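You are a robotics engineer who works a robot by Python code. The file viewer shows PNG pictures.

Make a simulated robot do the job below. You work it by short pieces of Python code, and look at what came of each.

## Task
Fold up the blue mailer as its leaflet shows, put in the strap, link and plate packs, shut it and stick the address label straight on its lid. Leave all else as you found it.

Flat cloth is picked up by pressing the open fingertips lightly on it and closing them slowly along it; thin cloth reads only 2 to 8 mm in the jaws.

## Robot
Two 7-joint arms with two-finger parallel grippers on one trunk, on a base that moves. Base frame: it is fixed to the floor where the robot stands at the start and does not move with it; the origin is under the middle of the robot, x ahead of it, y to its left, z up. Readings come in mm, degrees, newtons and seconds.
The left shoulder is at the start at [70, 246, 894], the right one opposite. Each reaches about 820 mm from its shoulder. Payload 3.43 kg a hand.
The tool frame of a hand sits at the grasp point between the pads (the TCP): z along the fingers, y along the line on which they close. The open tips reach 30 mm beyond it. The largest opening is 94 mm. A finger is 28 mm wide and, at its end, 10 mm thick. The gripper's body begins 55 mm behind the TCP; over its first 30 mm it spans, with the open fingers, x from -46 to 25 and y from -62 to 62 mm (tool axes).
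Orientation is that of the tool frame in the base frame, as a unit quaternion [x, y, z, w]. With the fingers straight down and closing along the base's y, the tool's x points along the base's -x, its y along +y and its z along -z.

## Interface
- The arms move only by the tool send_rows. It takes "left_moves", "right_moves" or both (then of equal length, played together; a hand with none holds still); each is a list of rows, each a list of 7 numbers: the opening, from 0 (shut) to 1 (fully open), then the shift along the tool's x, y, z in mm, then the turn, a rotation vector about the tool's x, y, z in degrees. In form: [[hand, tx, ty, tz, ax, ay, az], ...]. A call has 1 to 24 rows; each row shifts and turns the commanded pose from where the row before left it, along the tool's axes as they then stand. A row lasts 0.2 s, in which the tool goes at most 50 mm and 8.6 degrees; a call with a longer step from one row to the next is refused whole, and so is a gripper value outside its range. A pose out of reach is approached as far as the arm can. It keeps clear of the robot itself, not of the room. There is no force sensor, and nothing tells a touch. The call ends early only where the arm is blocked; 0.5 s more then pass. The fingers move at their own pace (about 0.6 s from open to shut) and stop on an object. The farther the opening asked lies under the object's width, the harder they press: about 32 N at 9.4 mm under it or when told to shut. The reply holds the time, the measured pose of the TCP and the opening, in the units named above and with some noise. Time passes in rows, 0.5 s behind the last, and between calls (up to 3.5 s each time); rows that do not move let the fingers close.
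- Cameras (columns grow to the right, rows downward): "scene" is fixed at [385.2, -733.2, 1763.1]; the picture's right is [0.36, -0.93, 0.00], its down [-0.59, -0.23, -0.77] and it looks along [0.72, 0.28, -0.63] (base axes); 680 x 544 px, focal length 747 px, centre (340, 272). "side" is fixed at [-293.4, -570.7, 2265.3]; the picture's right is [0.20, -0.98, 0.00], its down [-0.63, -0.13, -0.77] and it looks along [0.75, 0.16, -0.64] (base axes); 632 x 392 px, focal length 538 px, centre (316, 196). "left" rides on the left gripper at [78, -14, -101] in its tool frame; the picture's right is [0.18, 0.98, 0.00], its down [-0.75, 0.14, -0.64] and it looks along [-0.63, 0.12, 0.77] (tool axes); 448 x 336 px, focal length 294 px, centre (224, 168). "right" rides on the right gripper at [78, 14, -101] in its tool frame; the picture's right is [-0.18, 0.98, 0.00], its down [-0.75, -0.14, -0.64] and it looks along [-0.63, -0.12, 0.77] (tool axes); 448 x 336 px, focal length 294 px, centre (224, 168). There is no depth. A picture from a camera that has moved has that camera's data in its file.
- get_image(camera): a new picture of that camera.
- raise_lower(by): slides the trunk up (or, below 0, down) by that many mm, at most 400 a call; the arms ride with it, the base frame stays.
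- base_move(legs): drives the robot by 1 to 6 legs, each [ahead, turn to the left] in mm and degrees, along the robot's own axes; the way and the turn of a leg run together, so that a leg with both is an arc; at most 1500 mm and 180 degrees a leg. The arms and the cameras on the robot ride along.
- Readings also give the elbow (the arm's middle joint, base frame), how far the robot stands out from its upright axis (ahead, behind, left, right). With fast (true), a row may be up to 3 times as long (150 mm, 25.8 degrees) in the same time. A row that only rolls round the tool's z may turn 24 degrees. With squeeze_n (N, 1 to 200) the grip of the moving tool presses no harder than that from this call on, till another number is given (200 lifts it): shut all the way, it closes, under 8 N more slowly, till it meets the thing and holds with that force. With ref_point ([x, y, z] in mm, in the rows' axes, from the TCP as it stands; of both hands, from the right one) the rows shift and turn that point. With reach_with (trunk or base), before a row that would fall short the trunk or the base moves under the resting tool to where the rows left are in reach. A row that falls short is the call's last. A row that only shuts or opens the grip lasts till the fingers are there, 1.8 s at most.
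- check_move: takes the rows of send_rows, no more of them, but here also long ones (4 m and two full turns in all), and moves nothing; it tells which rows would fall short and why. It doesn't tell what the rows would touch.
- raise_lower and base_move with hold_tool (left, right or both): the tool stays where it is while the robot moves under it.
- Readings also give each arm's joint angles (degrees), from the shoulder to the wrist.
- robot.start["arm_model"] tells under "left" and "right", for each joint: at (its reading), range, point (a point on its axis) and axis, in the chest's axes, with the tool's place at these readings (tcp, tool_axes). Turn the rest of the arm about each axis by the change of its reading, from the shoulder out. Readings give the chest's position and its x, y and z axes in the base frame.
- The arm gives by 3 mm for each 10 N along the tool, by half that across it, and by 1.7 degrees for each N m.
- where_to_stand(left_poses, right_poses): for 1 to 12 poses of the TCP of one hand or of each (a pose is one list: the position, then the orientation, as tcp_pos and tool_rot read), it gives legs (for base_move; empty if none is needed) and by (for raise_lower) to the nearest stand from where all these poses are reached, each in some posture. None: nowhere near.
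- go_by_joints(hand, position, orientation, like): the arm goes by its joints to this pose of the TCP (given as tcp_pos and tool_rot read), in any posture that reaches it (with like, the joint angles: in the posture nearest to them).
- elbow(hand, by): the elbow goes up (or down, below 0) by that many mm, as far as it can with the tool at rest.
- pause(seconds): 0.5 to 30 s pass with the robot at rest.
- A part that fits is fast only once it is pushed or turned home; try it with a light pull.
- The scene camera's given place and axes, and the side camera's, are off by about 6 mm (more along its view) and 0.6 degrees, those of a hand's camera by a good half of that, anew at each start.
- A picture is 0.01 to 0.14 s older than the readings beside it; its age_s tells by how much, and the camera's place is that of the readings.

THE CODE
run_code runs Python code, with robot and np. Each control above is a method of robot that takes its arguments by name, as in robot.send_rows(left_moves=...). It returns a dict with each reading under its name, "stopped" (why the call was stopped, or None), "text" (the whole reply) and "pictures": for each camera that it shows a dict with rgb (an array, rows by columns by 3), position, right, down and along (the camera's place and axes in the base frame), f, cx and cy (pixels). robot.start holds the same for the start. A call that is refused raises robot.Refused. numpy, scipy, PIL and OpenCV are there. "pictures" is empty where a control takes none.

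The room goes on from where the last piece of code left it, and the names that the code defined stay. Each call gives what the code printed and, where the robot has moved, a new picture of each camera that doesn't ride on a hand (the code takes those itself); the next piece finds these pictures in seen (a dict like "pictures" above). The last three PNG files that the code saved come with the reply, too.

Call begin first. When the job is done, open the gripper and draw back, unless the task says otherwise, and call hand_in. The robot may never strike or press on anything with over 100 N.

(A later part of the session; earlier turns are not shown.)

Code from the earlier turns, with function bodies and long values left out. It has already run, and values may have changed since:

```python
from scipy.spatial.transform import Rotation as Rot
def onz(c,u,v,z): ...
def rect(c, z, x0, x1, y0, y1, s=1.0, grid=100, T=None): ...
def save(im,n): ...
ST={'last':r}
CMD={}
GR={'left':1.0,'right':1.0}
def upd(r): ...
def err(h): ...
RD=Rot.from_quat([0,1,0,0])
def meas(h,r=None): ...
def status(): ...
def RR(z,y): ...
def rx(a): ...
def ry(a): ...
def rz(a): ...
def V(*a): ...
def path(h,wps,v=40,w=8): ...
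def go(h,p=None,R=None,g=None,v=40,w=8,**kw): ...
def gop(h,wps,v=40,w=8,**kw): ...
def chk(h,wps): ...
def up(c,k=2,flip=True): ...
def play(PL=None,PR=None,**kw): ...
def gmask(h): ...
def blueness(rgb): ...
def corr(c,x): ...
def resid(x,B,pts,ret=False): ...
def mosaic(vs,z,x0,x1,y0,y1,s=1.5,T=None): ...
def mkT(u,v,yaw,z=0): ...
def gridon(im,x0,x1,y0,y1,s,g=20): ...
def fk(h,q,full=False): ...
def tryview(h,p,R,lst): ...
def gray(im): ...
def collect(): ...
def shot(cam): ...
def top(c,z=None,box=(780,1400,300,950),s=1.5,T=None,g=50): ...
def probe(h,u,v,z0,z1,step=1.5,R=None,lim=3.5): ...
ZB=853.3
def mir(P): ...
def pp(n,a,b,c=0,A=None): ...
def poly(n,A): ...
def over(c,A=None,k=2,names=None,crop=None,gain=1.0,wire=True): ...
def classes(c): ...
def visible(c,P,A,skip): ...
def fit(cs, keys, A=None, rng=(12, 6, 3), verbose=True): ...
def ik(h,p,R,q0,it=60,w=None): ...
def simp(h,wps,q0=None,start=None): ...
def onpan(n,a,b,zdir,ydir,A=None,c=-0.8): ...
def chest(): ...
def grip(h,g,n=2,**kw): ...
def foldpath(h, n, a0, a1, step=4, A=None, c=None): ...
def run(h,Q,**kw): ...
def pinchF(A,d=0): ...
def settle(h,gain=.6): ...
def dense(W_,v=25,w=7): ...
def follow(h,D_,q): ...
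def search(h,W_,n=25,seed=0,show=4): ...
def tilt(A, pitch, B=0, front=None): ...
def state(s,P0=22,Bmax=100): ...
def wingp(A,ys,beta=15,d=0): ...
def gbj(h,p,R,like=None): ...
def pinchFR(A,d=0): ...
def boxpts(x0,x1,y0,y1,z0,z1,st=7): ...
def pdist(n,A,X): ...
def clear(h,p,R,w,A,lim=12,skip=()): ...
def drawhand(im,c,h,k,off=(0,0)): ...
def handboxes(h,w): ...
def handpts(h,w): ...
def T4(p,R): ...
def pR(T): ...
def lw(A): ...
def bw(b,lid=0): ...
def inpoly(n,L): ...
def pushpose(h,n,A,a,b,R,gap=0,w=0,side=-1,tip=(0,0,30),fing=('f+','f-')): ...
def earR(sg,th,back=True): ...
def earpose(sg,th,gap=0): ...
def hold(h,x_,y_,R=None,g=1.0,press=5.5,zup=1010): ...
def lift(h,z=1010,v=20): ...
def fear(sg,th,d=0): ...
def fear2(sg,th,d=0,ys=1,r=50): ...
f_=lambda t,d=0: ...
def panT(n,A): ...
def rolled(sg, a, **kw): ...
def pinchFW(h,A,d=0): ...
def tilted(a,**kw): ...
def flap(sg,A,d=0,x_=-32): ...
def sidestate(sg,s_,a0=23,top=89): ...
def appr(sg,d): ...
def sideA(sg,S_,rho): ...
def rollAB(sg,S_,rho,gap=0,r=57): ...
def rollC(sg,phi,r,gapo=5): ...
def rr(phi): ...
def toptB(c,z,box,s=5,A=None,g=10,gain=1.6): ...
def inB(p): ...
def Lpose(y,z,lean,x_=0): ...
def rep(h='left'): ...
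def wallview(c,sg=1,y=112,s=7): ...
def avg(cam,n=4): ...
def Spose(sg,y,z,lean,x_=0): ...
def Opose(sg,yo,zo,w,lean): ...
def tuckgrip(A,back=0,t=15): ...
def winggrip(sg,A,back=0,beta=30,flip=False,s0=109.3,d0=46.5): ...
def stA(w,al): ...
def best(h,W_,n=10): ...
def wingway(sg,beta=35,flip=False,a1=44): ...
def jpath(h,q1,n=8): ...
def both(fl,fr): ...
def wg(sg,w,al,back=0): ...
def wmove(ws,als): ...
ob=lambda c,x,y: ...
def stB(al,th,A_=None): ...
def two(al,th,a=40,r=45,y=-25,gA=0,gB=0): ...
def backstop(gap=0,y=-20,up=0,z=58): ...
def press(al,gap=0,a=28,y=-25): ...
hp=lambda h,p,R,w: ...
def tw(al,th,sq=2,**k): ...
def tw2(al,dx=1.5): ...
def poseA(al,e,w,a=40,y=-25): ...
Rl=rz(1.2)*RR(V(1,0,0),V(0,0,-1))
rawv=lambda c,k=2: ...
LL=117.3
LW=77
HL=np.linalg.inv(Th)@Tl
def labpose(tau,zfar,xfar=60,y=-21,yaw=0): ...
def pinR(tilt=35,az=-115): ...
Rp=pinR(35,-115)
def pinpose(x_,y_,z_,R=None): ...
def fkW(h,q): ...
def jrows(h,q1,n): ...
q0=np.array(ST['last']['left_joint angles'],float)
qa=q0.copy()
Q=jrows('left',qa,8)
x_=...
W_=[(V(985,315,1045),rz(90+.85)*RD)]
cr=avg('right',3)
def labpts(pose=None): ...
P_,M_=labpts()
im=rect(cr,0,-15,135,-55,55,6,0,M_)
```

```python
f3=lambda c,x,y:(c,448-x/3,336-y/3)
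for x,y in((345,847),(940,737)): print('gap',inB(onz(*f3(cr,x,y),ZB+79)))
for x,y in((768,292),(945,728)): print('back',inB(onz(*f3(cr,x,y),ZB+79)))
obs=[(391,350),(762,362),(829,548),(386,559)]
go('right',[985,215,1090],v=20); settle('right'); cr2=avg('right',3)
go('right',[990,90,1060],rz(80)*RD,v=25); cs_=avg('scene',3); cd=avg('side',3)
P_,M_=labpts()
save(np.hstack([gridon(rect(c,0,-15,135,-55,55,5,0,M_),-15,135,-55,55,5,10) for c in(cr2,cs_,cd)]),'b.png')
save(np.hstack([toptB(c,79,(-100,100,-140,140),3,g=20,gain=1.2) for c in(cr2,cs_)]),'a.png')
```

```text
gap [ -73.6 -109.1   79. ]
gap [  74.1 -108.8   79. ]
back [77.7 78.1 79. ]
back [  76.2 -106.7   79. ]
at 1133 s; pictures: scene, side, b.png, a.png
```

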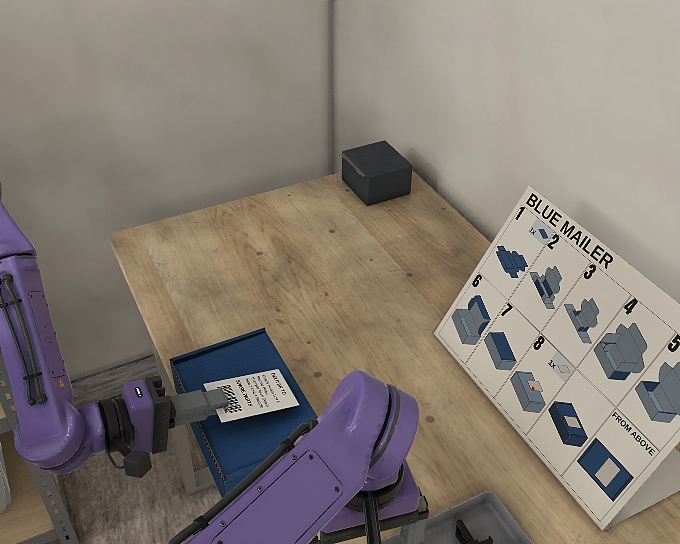

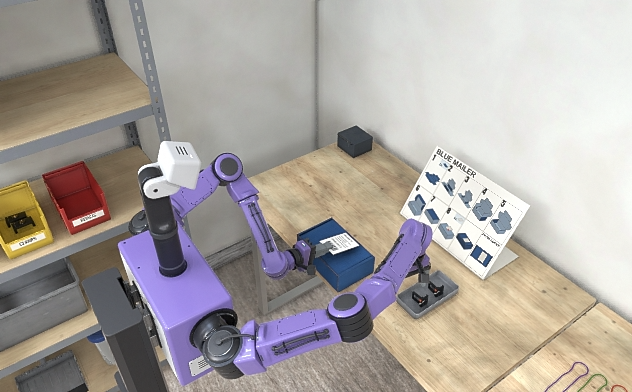

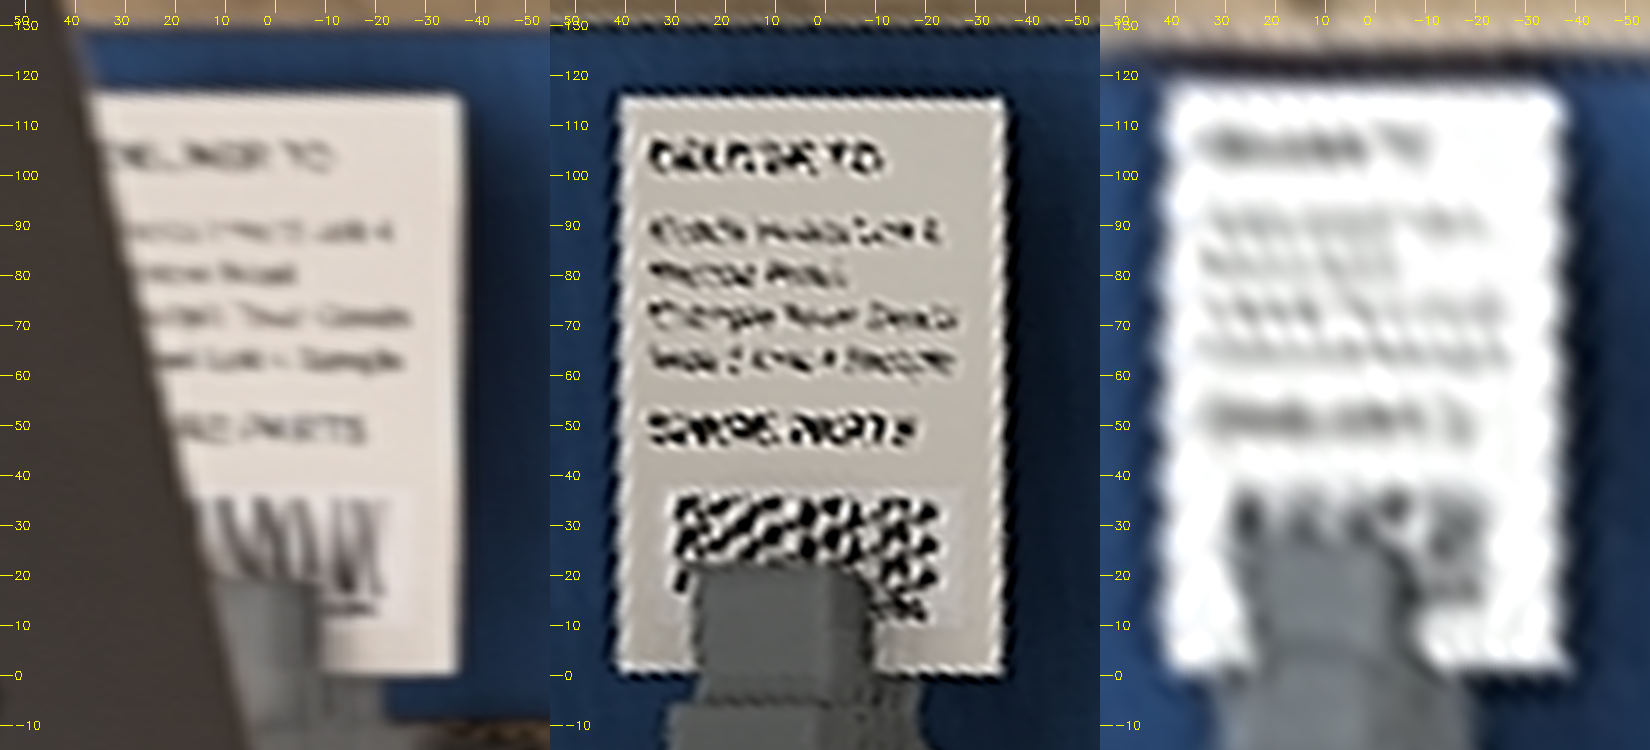

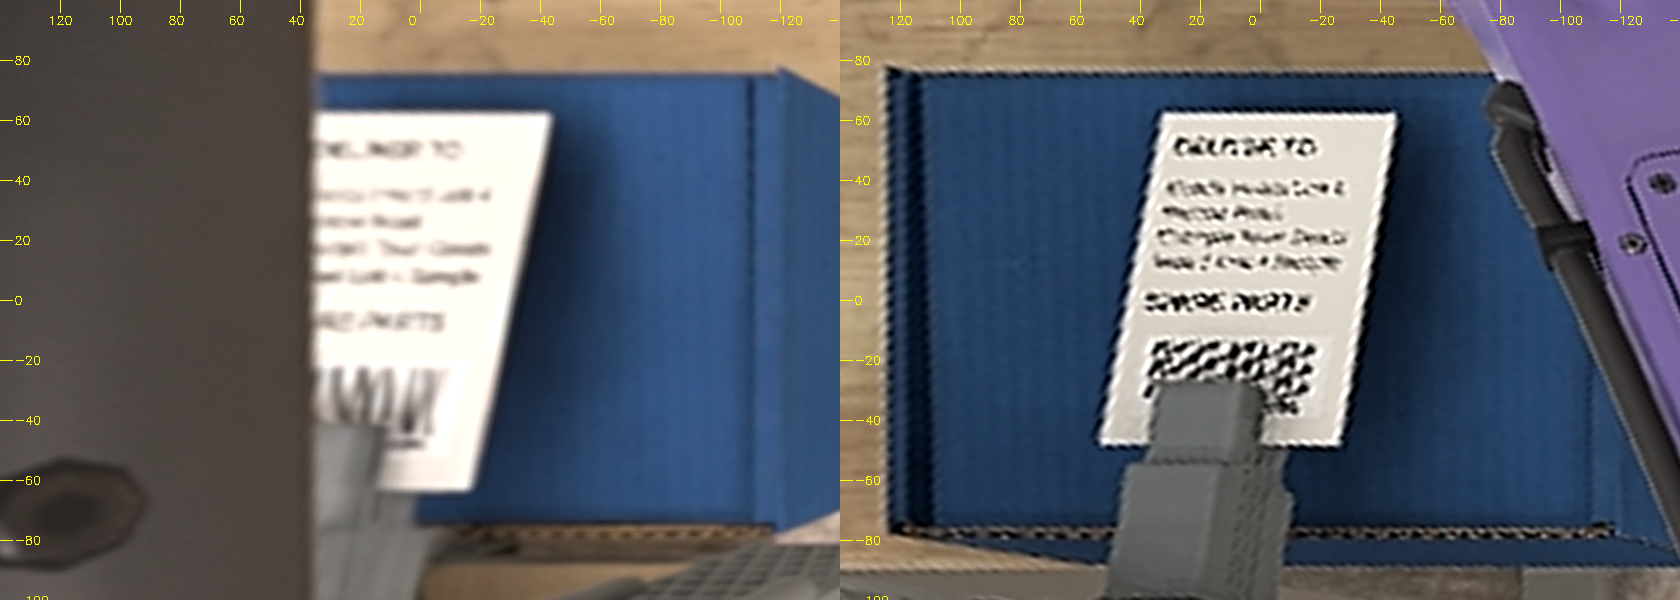

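```python
def lp(z,tau=10.5): return labpose(tau,z,xfar=59.8,y=-21.5,yaw=.2)
go('right',*pinpose(56,-90,150),0,v=20,w=6)
go('left',*lp(84),v=4); settle('left'); print([inB(p).round(1) for p in labpts()[0]])
ims=[rawv(shot('left'),2)]
go('right',*pinpose(53,-21,120),v=15); go('right',*pinpose(53,-21,95),v=8); settle('right')
i0=over(shot('right'),None,2,wire=False)
for z in(81,79,78):
    go('left',*lp(z),v=1.5); print(z,[inB(p).round(1) for p in labpts()[0][1:3]],err('left'))
ims.append(rawv(shot('left'),2)); save(np.hstack(ims),'a.png'); save(np.hstack([i0,over(shot('right'),None,2,wire=False)]),'b.png')
```

```text
[array([-56.3,  16.6, 104.5]), array([59. , 16.7, 83.1]), array([ 59. , -60.3,  82.8]), array([-56.3, -60.4, 104.1])]
81 [array([60.4, 18.1, 81.7]), array([ 60.5, -58.9,  81.3])] (array([0.5, 1.2, 0. ]), array([ 0.3, -0.2, -0.1]))
79 [array([59.8, 17.5, 80.3]), array([ 60. , -59.5,  79.9])] (array([0. , 0.6, 0.6]), array([ 0.3, -0.2, -0.1]))
78 [array([60.4, 16.9, 79.8]), array([ 60.5, -60.1,  79.4])] (array([0.6, 0. , 1.1]), array([ 0.3, -0.2, -0.1]))
at 1143 s; pictures: scene, side, a.png, b.png
```

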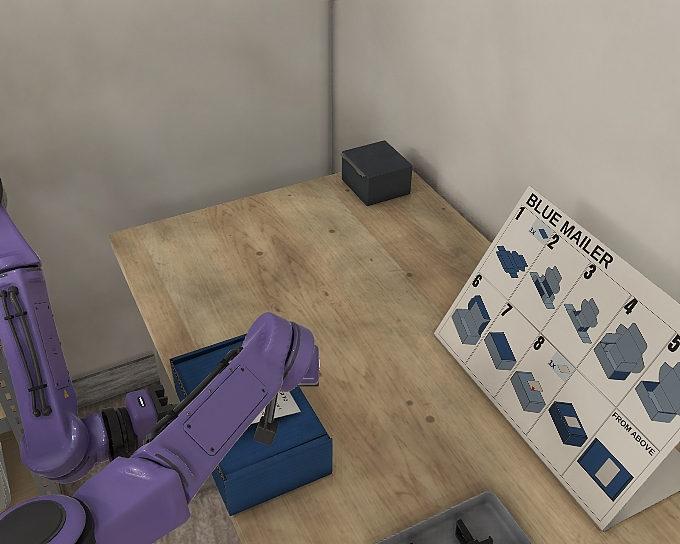

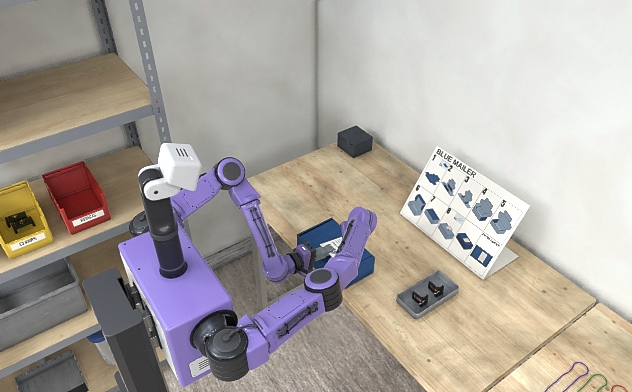

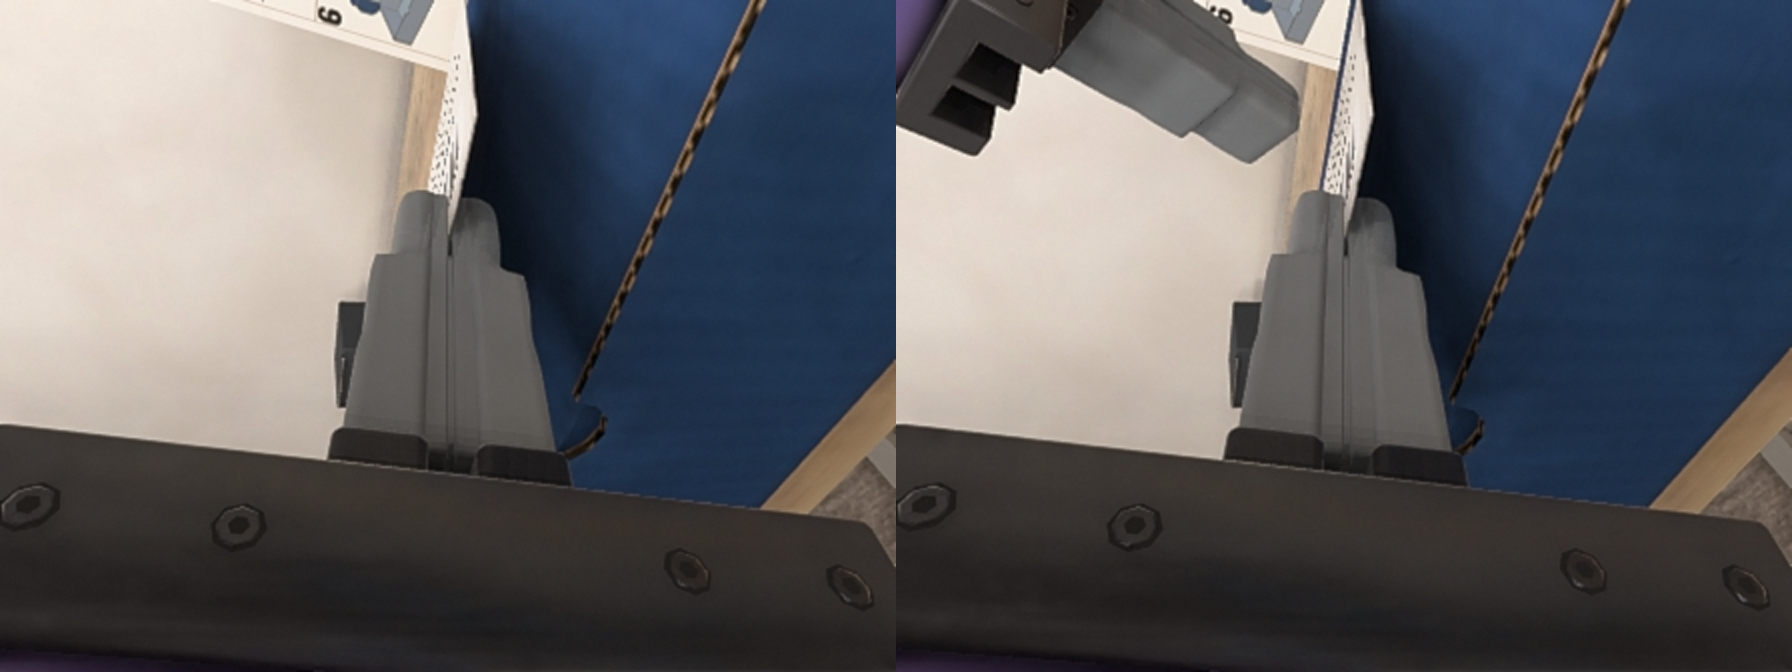

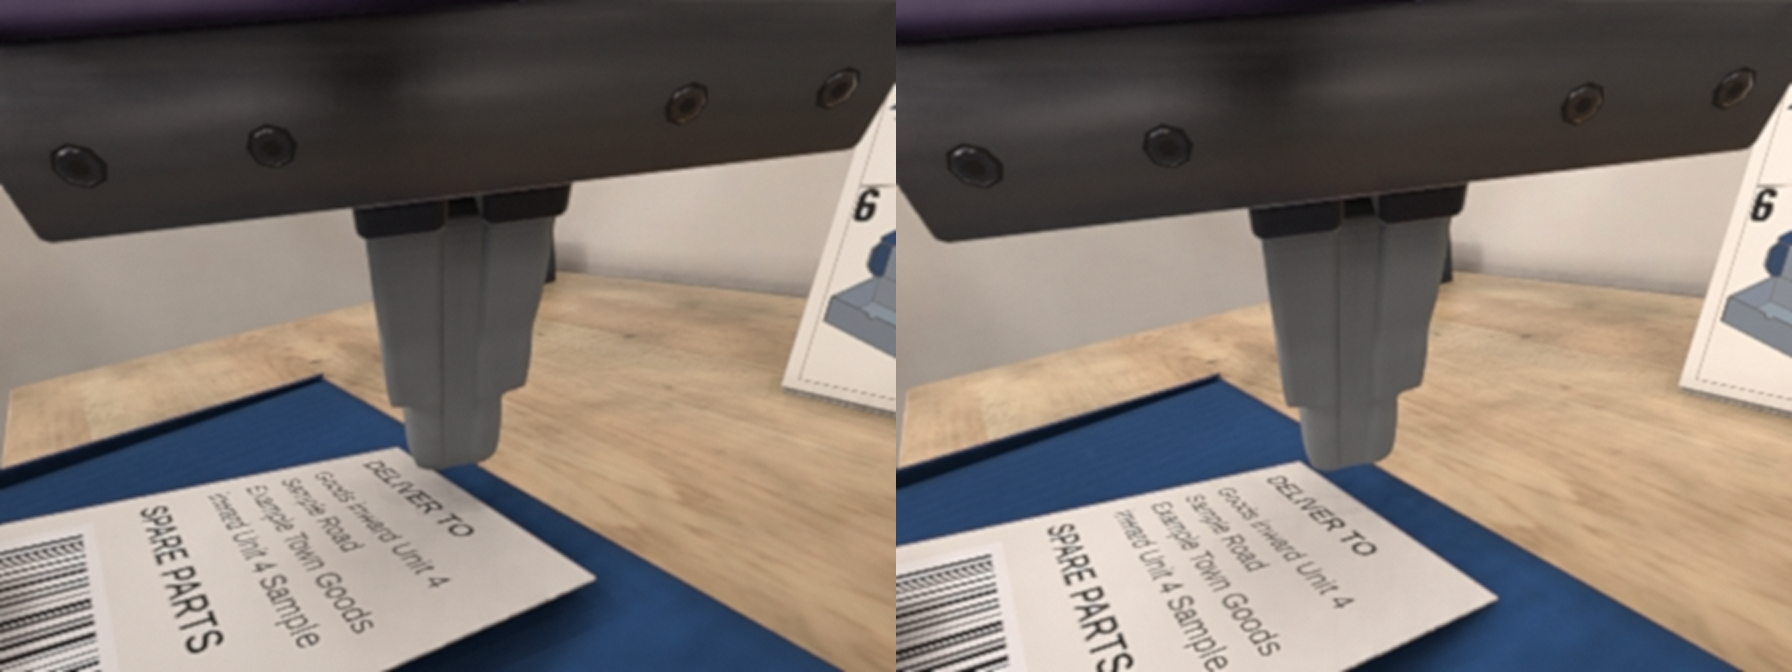

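```python
go('left',*lp(76.5),v=1); print([inB(p).round(1) for p in labpts()[0]],err('left'))
for z in(86,82,80,78.5,77.3):
    go('right',*pinpose(52,-21,z),v=3); p,R=meas('right'); print(z,inB(p+R.apply([14,0,30])).round(1))
i0=over(shot('right'),None,2,wire=False); l0=rawv(shot('left'),2)
print(grip('left',6/94,n=3)); p,R=meas('right'); print(inB(p+R.apply([14,0,30])).round(1))
save(np.hstack([l0,rawv(shot('left'),2)]),'a.png'); save(np.hstack([i0,over(shot('right'),None,2,wire=False)]),'b.png')
```

```text
[array([-56.6,  17.3,  99.2]), array([58.9, 17.3, 78.3]), array([ 58.8, -59.7,  78. ]), array([-56.6, -59.7,  99. ])] (array([-1. ,  0.7,  1.1]), array([ 0.2, -0.2, -0.2]))
86 [ 53.8 -20.9  85.2]
82 [ 51.6 -21.2  80.3]
80 [ 51.8 -20.1  79.9]
78.5 [ 51.8 -20.   79.6]
77.3 [ 51.7 -20.   79.5]
6.2
[ 52.4 -19.8  78.3]
at 1147 s; pictures: scene, side, a.png, b.png
```

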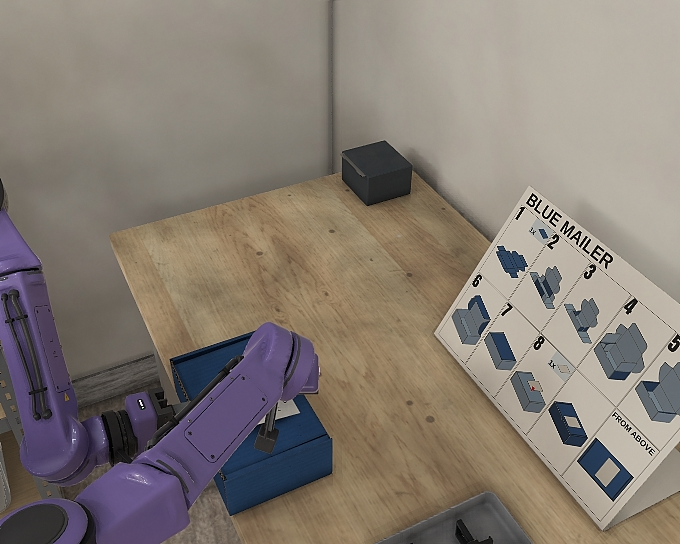

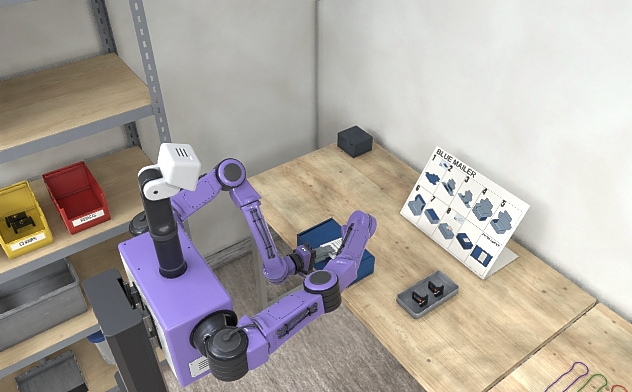

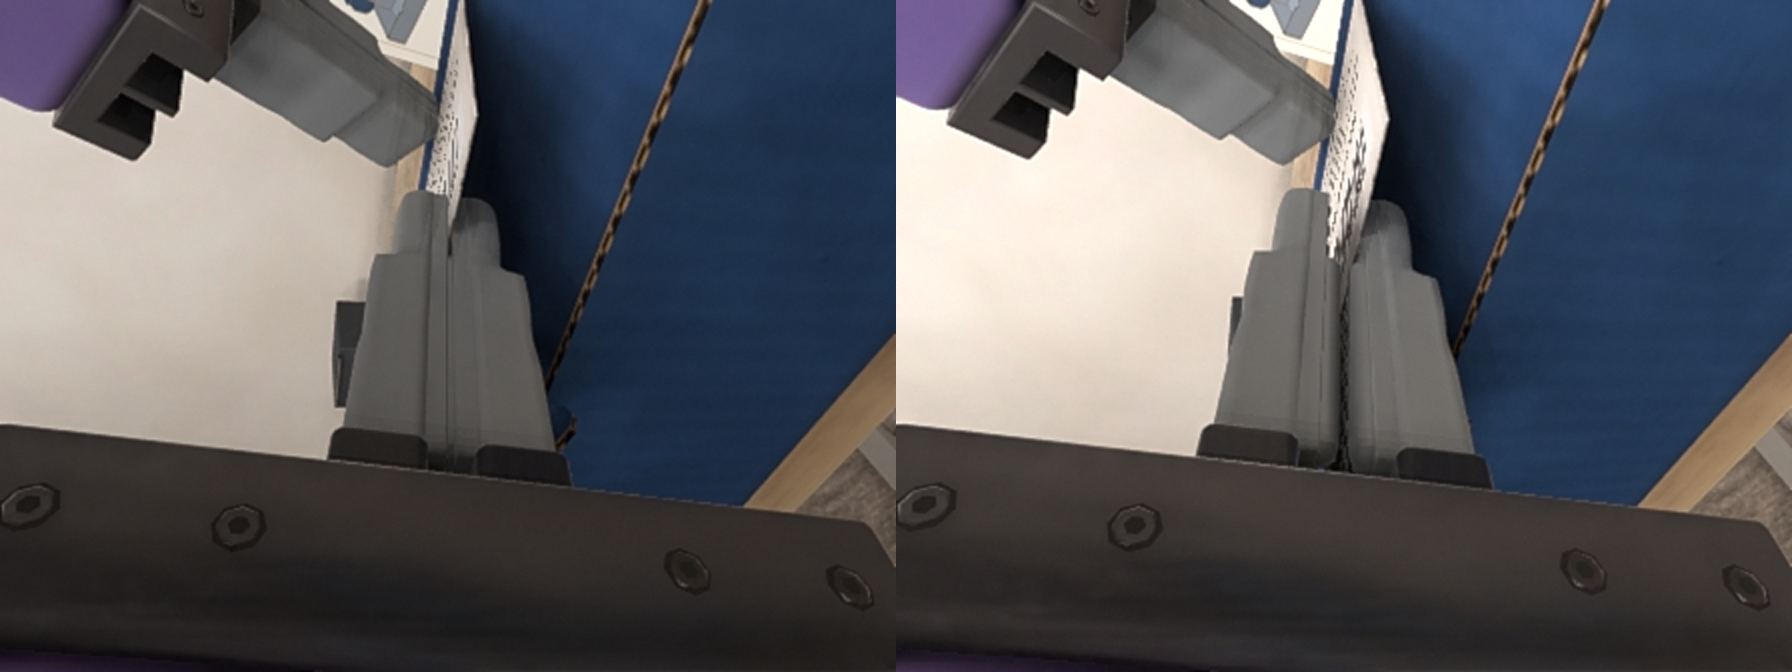

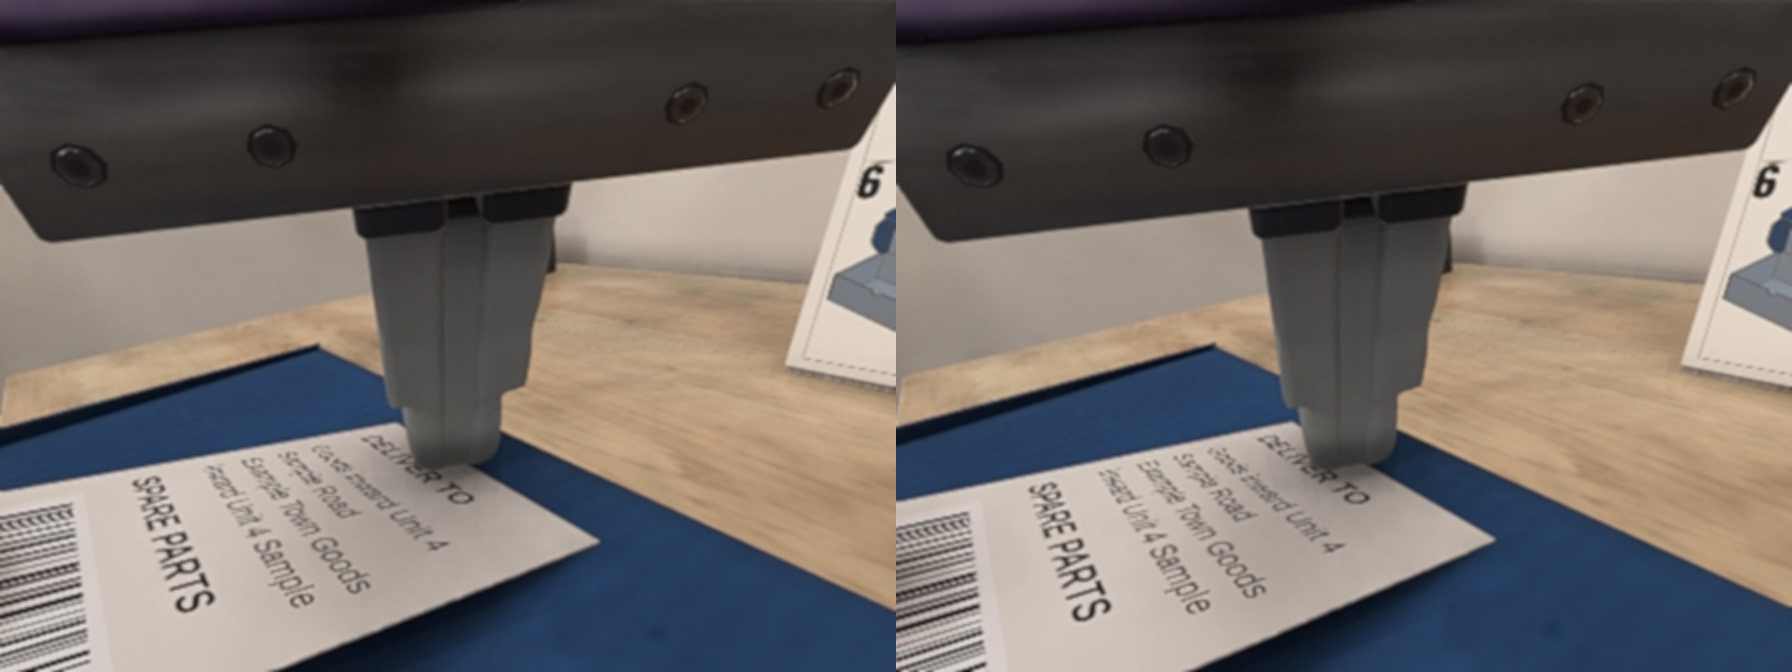

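```python
import inspect
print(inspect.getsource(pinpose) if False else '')
status()
print(CMD)
c=shot('scene'); save(c['rgb'],'a.png')
c2=shot('left'); save(c2['rgb'],'b.png')
c3=shot('right'); save(c3['rgb'],'c.png')
```

```text
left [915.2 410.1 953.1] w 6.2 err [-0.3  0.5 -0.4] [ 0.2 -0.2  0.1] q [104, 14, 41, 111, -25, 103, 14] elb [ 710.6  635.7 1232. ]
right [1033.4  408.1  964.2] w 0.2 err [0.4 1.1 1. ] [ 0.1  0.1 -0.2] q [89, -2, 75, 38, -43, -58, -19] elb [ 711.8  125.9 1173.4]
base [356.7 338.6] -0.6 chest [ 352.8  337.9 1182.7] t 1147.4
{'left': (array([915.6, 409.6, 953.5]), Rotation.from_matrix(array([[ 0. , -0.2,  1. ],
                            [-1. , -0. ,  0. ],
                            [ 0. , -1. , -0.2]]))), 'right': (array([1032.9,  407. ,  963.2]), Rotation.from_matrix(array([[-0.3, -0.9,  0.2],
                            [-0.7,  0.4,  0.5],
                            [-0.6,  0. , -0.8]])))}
at 1147 s; pictures: a.png, b.png, c.png
```

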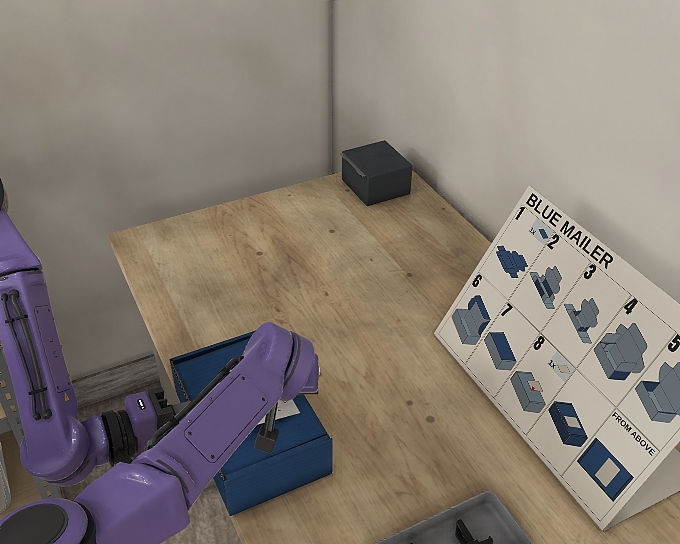

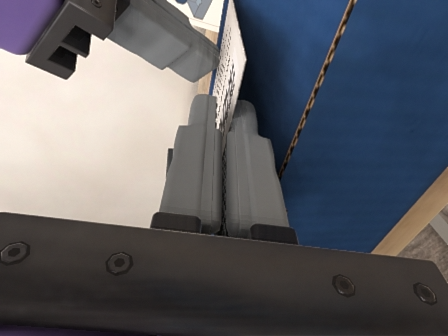

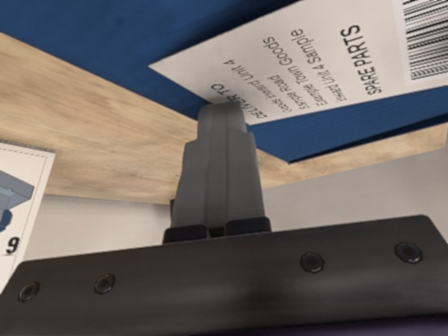

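```python
print(pinpose(52,-21,77.3)); print(lp(76.5))
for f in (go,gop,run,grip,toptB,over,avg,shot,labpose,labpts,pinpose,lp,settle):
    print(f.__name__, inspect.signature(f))
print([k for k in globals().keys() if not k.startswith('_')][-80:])
try: print(G)
except Exception as e: print(e)
```

```text
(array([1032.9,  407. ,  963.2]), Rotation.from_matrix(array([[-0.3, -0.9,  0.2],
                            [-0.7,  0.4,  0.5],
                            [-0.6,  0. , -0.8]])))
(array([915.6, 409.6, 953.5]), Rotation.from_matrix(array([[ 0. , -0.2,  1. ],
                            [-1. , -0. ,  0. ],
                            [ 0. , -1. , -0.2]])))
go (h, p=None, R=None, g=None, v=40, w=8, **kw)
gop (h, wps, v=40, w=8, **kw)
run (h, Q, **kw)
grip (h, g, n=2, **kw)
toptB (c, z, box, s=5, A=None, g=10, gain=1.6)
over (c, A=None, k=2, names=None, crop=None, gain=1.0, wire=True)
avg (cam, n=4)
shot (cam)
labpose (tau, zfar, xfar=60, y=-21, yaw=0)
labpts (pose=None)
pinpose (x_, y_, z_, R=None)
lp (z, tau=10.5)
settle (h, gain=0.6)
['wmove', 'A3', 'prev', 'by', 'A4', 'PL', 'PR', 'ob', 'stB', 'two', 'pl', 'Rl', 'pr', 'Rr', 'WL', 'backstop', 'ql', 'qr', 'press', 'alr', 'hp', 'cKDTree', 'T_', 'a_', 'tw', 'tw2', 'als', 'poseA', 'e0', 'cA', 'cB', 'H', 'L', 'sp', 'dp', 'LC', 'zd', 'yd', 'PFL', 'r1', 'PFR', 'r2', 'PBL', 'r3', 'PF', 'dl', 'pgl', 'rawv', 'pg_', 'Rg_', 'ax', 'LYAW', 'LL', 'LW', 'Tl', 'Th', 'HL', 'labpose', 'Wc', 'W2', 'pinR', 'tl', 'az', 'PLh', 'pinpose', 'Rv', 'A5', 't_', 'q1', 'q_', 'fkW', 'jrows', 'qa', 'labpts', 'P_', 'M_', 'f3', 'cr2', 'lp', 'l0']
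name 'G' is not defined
at 1147 s; pictures: none, as the robot has not moved
```

```python
p,R=pinpose(52,-21,76.2)
go('right',p,R,v=3)
p0,R0=lp(76.5)
go('left',p0+np.array([-10,0,0]),R0,v=3)
status()
c2=shot('left'); save(c2['rgb'],'b.png')
c3=shot('right'); save(c3['rgb'],'c.png')
```

```text
left [904.5 410.  955. ] w 6.2 err [-1.1  0.4  1.5] [ 0.2 -0.4  0.2] q [105, 14, 41, 113, -25, 105, 14] elb [ 708.8  632.3 1234.7]
right [1033.4  407.8  964. ] w 0.2 err [0.4 0.8 1.9] [ 0.1  0.1 -0.2] q [89, -2, 75, 38, -43, -58, -20] elb [ 711.8  125.9 1173.4]
base [356.7 338.6] -0.6 chest [ 352.3  337.7 1182.7] t 1149.0
at 1149 s; pictures: scene, side, b.png, c.png
```

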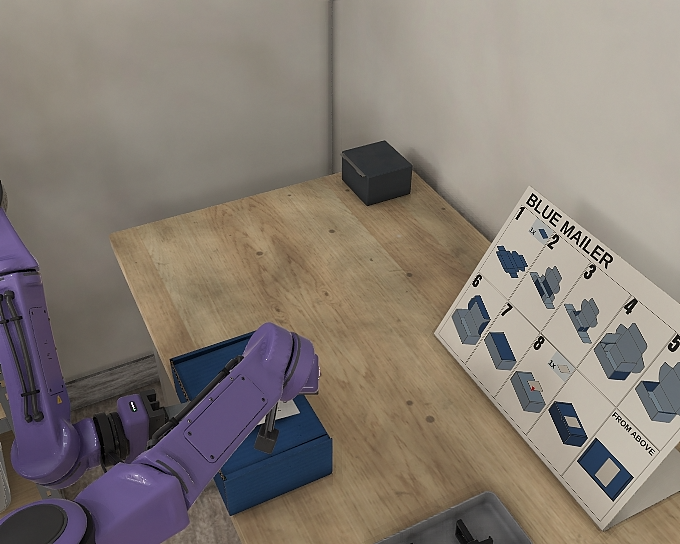

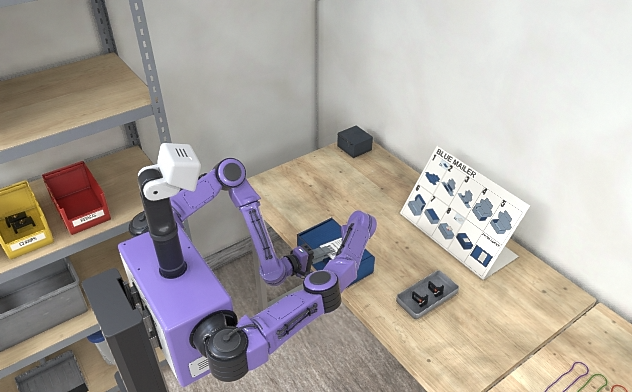

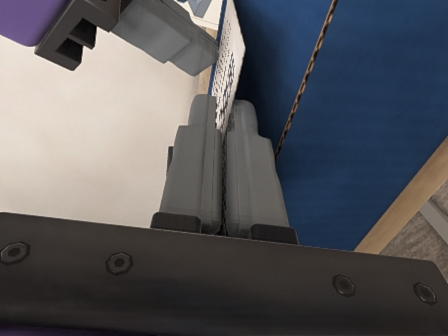

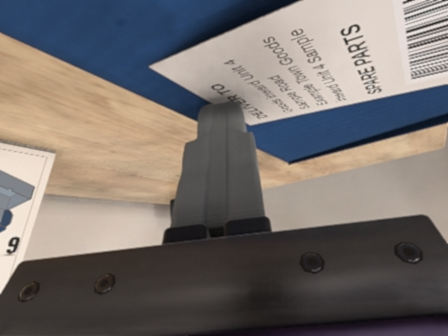

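```python
go('left',p0+np.array([-20,0,-0.5]),R0,v=2)
c3=shot('right'); save(c3['rgb'],'a.png')
go('left',p0+np.array([-32,0,0]),R0,v=3)
status()
c2=shot('left'); save(c2['rgb'],'b.png')
c3=shot('right'); save(c3['rgb'],'c.png')
```

```text
left [883.3 410.1 954.2] w 6.1 err [-0.3  0.5  0.7] [ 0.2 -0.4  0.2] q [106, 13, 40, 117, -26, 110, 14] elb [ 709.1  625.  1240.3]
right [1033.2  407.7  963.9] w 0.2 err [0.3 0.7 1.8] [ 0.1  0.  -0.2] q [89, -2, 75, 38, -43, -58, -19] elb [ 711.8  125.9 1173.4]
base [356.7 338.6] -0.6 chest [ 351.8  337.4 1183.1] t 1152.1
at 1152 s; pictures: scene, side, a.png, b.png, c.png
```

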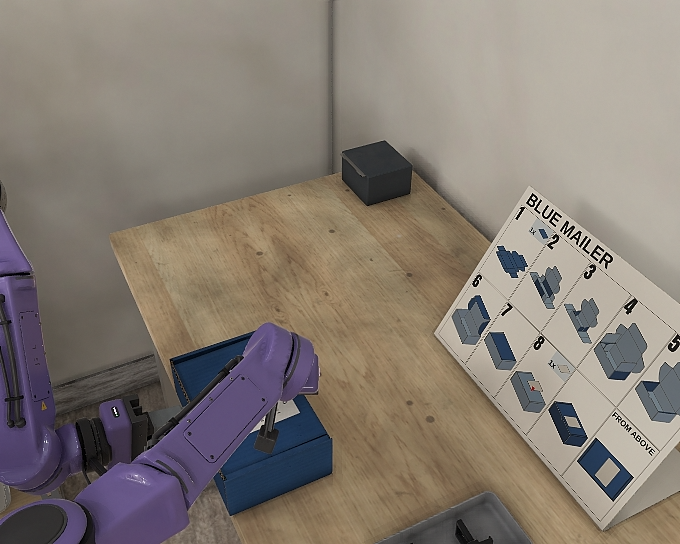

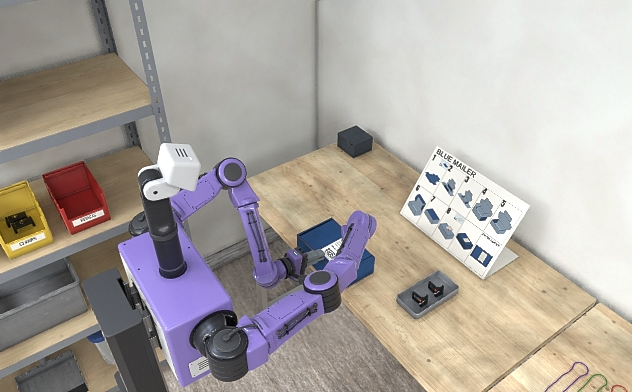

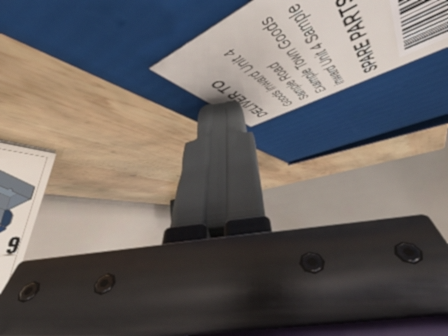

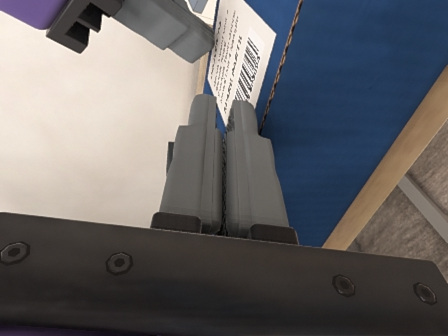

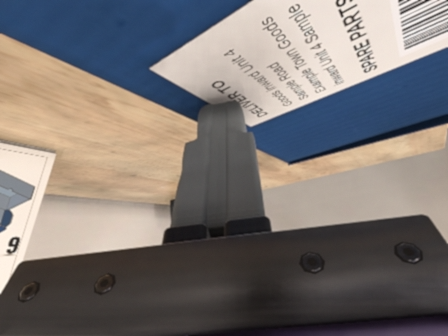

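```python
go('left',p0+np.array([-45,0,20]),R0,v=10)
go('left',p0+np.array([-50,120,90]),R0,v=30)
p,R=pinpose(52,-21,82); go('right',p,R,v=3)
p,R=pinpose(52,-21,130); go('right',p,R,v=20)
print(chk('right',[(np.array([975,322,1055.]),rz(90)*RD)])['text'])
status()
c3=shot('right'); save(c3['rgb'],'c.png')
```

```text
every row is in reach
left [ 867.   530.7 1043.7] w 6.1 err [1.5 1.1 0.2] [ 0.2 -0.3  0.1] q [129, 41, 27, 138, -29, 94, 14] elb [ 622.2  762.8 1312.8]
right [1033.6  407.  1016.7] w 0.2 err [0.6 0.1 0.8] [-0.1  0.2 -0.2] q [94, -1, 75, 41, -41, -62, -16] elb [ 712.2  121.1 1203.8]
base [356.7 338.6] -0.6 chest [ 352.7  337.4 1186.6] t 1157.3
at 1157 s; pictures: scene, side, c.png
```

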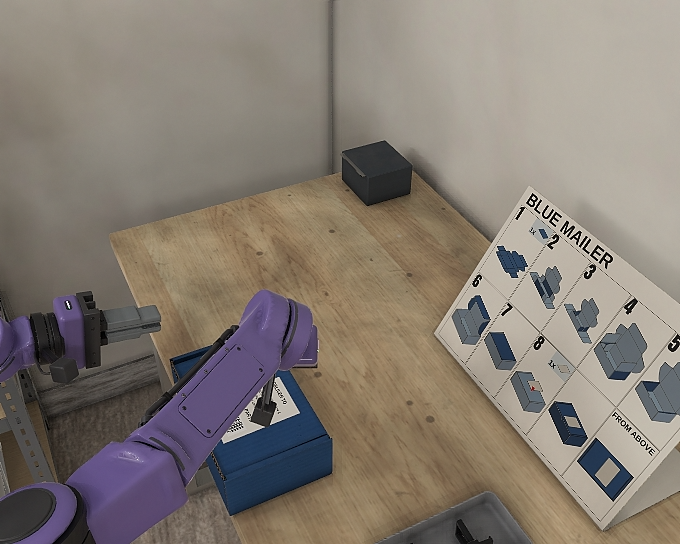

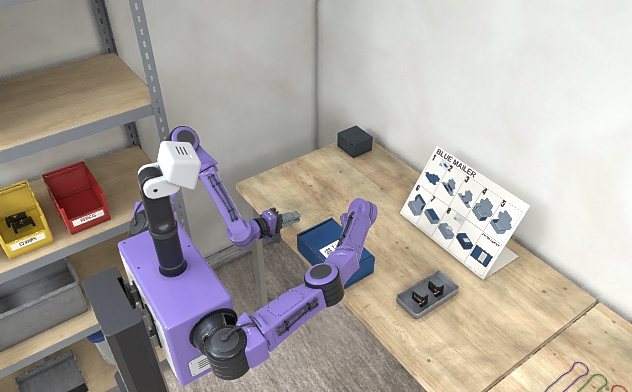

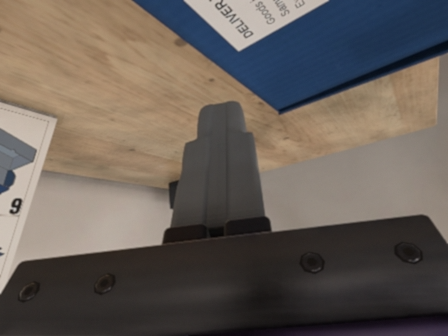

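```python
go('right',np.array([975,322,1055.]),rz(90)*RD,g=1,v=30,w=8)
status()
c=avg('right',3); save(c['rgb'],'a.png')
im=toptB(c,77,(-100,100,-140,140),3); save(im,'b.png')
cs=avg('scene',3); save(toptB(cs,77,(-100,100,-140,140),3),'c.png')
```

```text
left [ 867.3  530.6 1043.6] w 6.1 err [1.7 1.1 0.1] [ 0.2 -0.3  0.1] q [128, 41, 27, 138, -30, 95, 14] elb [ 623.3  762.2 1310.7]
right [ 973.6  323.  1055.1] w 93.9 err [-1.4  1.   0.1] [-0.1 -0.5  0.3] q [104, 0, 71, 45, -34, -105, -15] elb [ 705.2  121.  1252.4]
base [356.7 338.6] -0.6 chest [ 354.5  337.6 1191.7] t 1159.1
at 1159 s; pictures: scene, side, a.png, b.png, c.png
```

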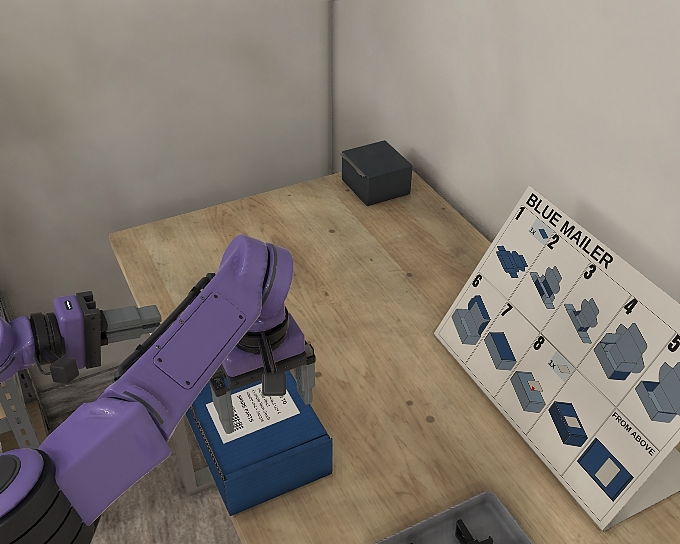

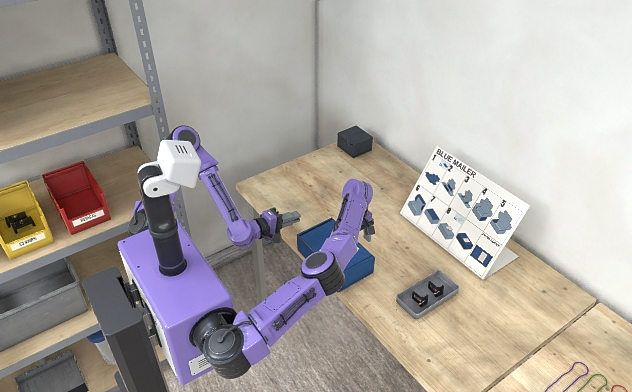

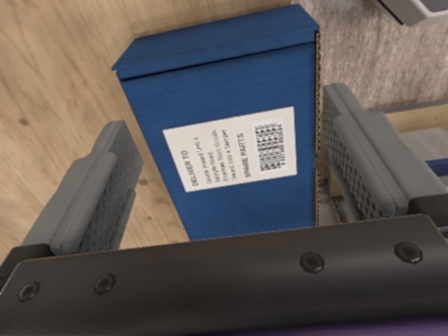

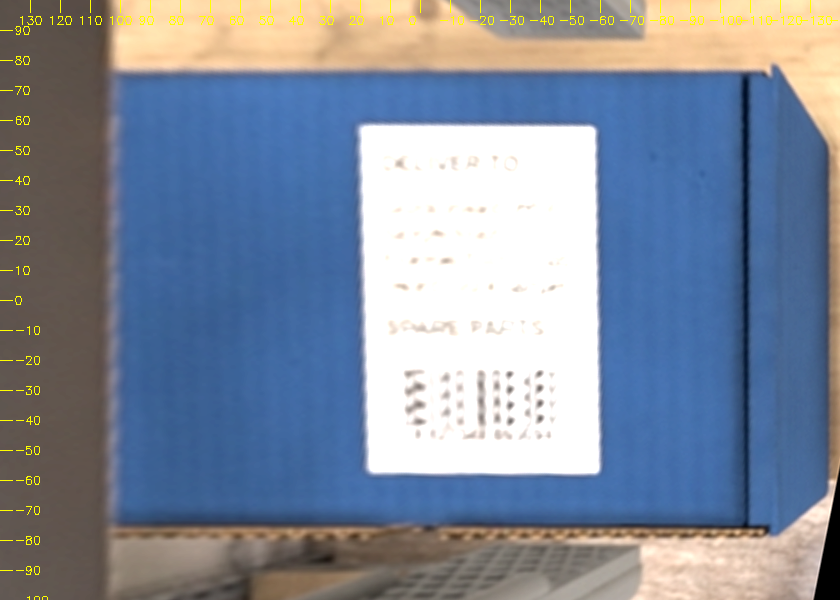

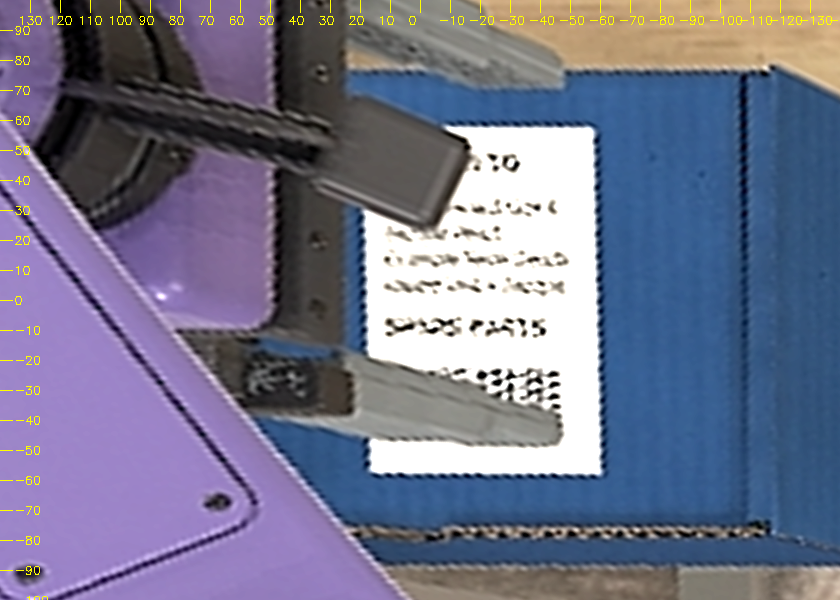

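```python
p,R=pinpose(52,-21,77.7)
tipw=pp('base',52,-21,77.7)
print(tipw, R.inv().apply(np.array(tipw)-p))
Rq=rz(90)*RD
c0=np.array(pp('base',0,-21,77))
print(c0)
go('right',c0+np.array([0,0,32+40]),Rq,g=0,v=25)
settle('right')
status()
c3=shot('right'); save(c3['rgb'],'c.png')
```

```text
[1035.4  412.2  931. ] [14. -0. 30.]
[983.4 411.4 930.3]
EXTRA {'right hand out of reach, approached as far as the arm can': 'row 4 (row 4: joint 2 at its end (1 is at the shoulder); short by 18.0 mm and 0.0 degrees)'}
STOPPED None
left [ 866.2  530.  1044.8] w 6.1 err [0.6 0.4 1.3] [ 0.2 -0.3  0.1] q [128, 41, 27, 138, -30, 95, 14] elb [ 623.3  762.2 1310.7]
right [ 980.   376.9 1021.4] w 0.0 err [0. 0. 0.] [0. 0. 0.] q [94, -23, 69, 9, -32, -110, -24] elb [ 678.5  226.7 1199.5]
base [356.7 338.6] -0.6 chest [ 353.9  336.8 1190.4] t 1160.6
Traceback (most recent call last):
  File "code178", line 7, in <module>
    go('right',c0+np.array([0,0,32+40]),Rq,g=0,v=25)
    ~~^^^^^^^^^^^^^^^^^^^^^^^^^^^^^^^^^^^^^^^^^^^^^^
  File "code6", line 36, in go
    return play(**{'PL' if h=='left' else 'PR':Q},**kw)
  File "code12", line 15, in play
    print('STOPPED',r['stopped']); sync(*[h for h,Q in(('left',PL),('right',PR)) if Q]); status(); raise RuntimeError('stopped')
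                                                                                                   ^^^^^^^^^^^^^^^^^^^^^^^^^^^^^
RuntimeError: stopped
at 1161 s; pictures: scene, side
```

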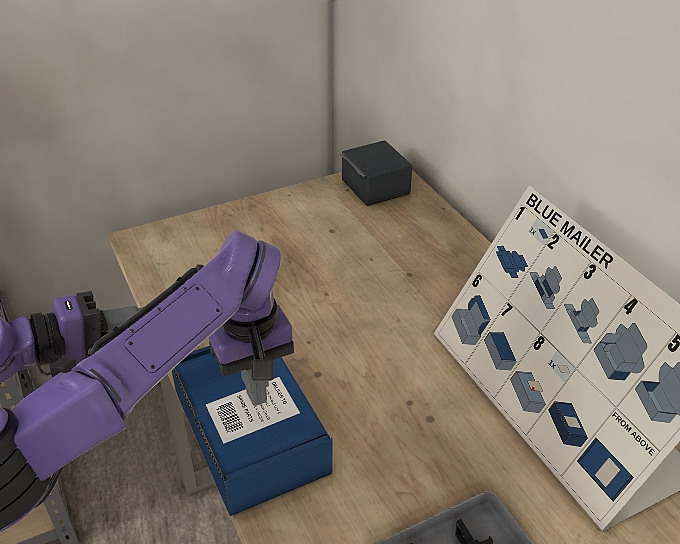

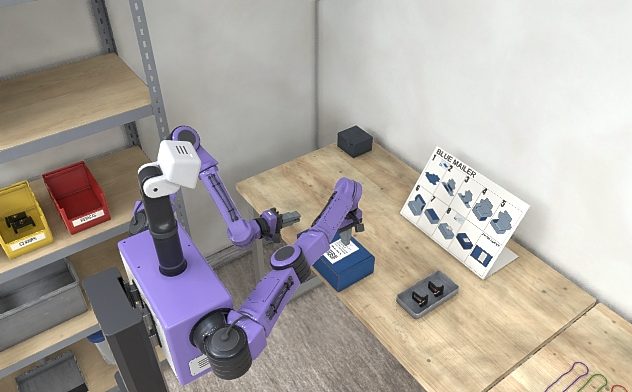

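```python
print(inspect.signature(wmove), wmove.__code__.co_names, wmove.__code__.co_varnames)
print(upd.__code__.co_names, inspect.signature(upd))
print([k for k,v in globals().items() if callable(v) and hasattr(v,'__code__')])
print(Rp.as_matrix())
for x_,y_ in ((0,-21),(45,5),(-45,5),(45,-47),(-45,-47)):
    print(x_,y_,chk('right',[pinpose(x_,y_,100),pinpose(x_,y_,70)])['text'])
```

```text
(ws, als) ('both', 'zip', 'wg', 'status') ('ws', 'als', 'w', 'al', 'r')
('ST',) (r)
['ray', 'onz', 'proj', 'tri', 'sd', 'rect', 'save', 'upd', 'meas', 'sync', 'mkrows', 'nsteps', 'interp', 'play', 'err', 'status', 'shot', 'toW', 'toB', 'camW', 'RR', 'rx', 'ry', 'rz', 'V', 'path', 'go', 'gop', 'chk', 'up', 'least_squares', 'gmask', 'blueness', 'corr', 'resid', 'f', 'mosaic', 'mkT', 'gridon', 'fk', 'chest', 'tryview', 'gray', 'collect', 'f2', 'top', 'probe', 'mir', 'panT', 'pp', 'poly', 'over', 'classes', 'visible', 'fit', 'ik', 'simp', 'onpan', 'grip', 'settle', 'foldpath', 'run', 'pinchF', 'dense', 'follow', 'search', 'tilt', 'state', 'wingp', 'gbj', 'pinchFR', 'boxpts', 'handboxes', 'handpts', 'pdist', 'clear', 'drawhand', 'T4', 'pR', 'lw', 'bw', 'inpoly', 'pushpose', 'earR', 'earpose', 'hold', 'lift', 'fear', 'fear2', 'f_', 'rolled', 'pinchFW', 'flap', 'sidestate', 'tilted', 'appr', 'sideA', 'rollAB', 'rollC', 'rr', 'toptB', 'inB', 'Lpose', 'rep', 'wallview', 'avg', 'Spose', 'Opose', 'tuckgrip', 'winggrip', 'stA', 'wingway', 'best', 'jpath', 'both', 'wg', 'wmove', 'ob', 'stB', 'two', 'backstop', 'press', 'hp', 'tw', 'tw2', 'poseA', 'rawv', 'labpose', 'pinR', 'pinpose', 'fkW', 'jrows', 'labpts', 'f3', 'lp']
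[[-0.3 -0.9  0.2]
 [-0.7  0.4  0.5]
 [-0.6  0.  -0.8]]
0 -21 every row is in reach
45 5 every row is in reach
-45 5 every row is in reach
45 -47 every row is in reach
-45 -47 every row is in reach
at 1161 s; pictures: scene, side
```

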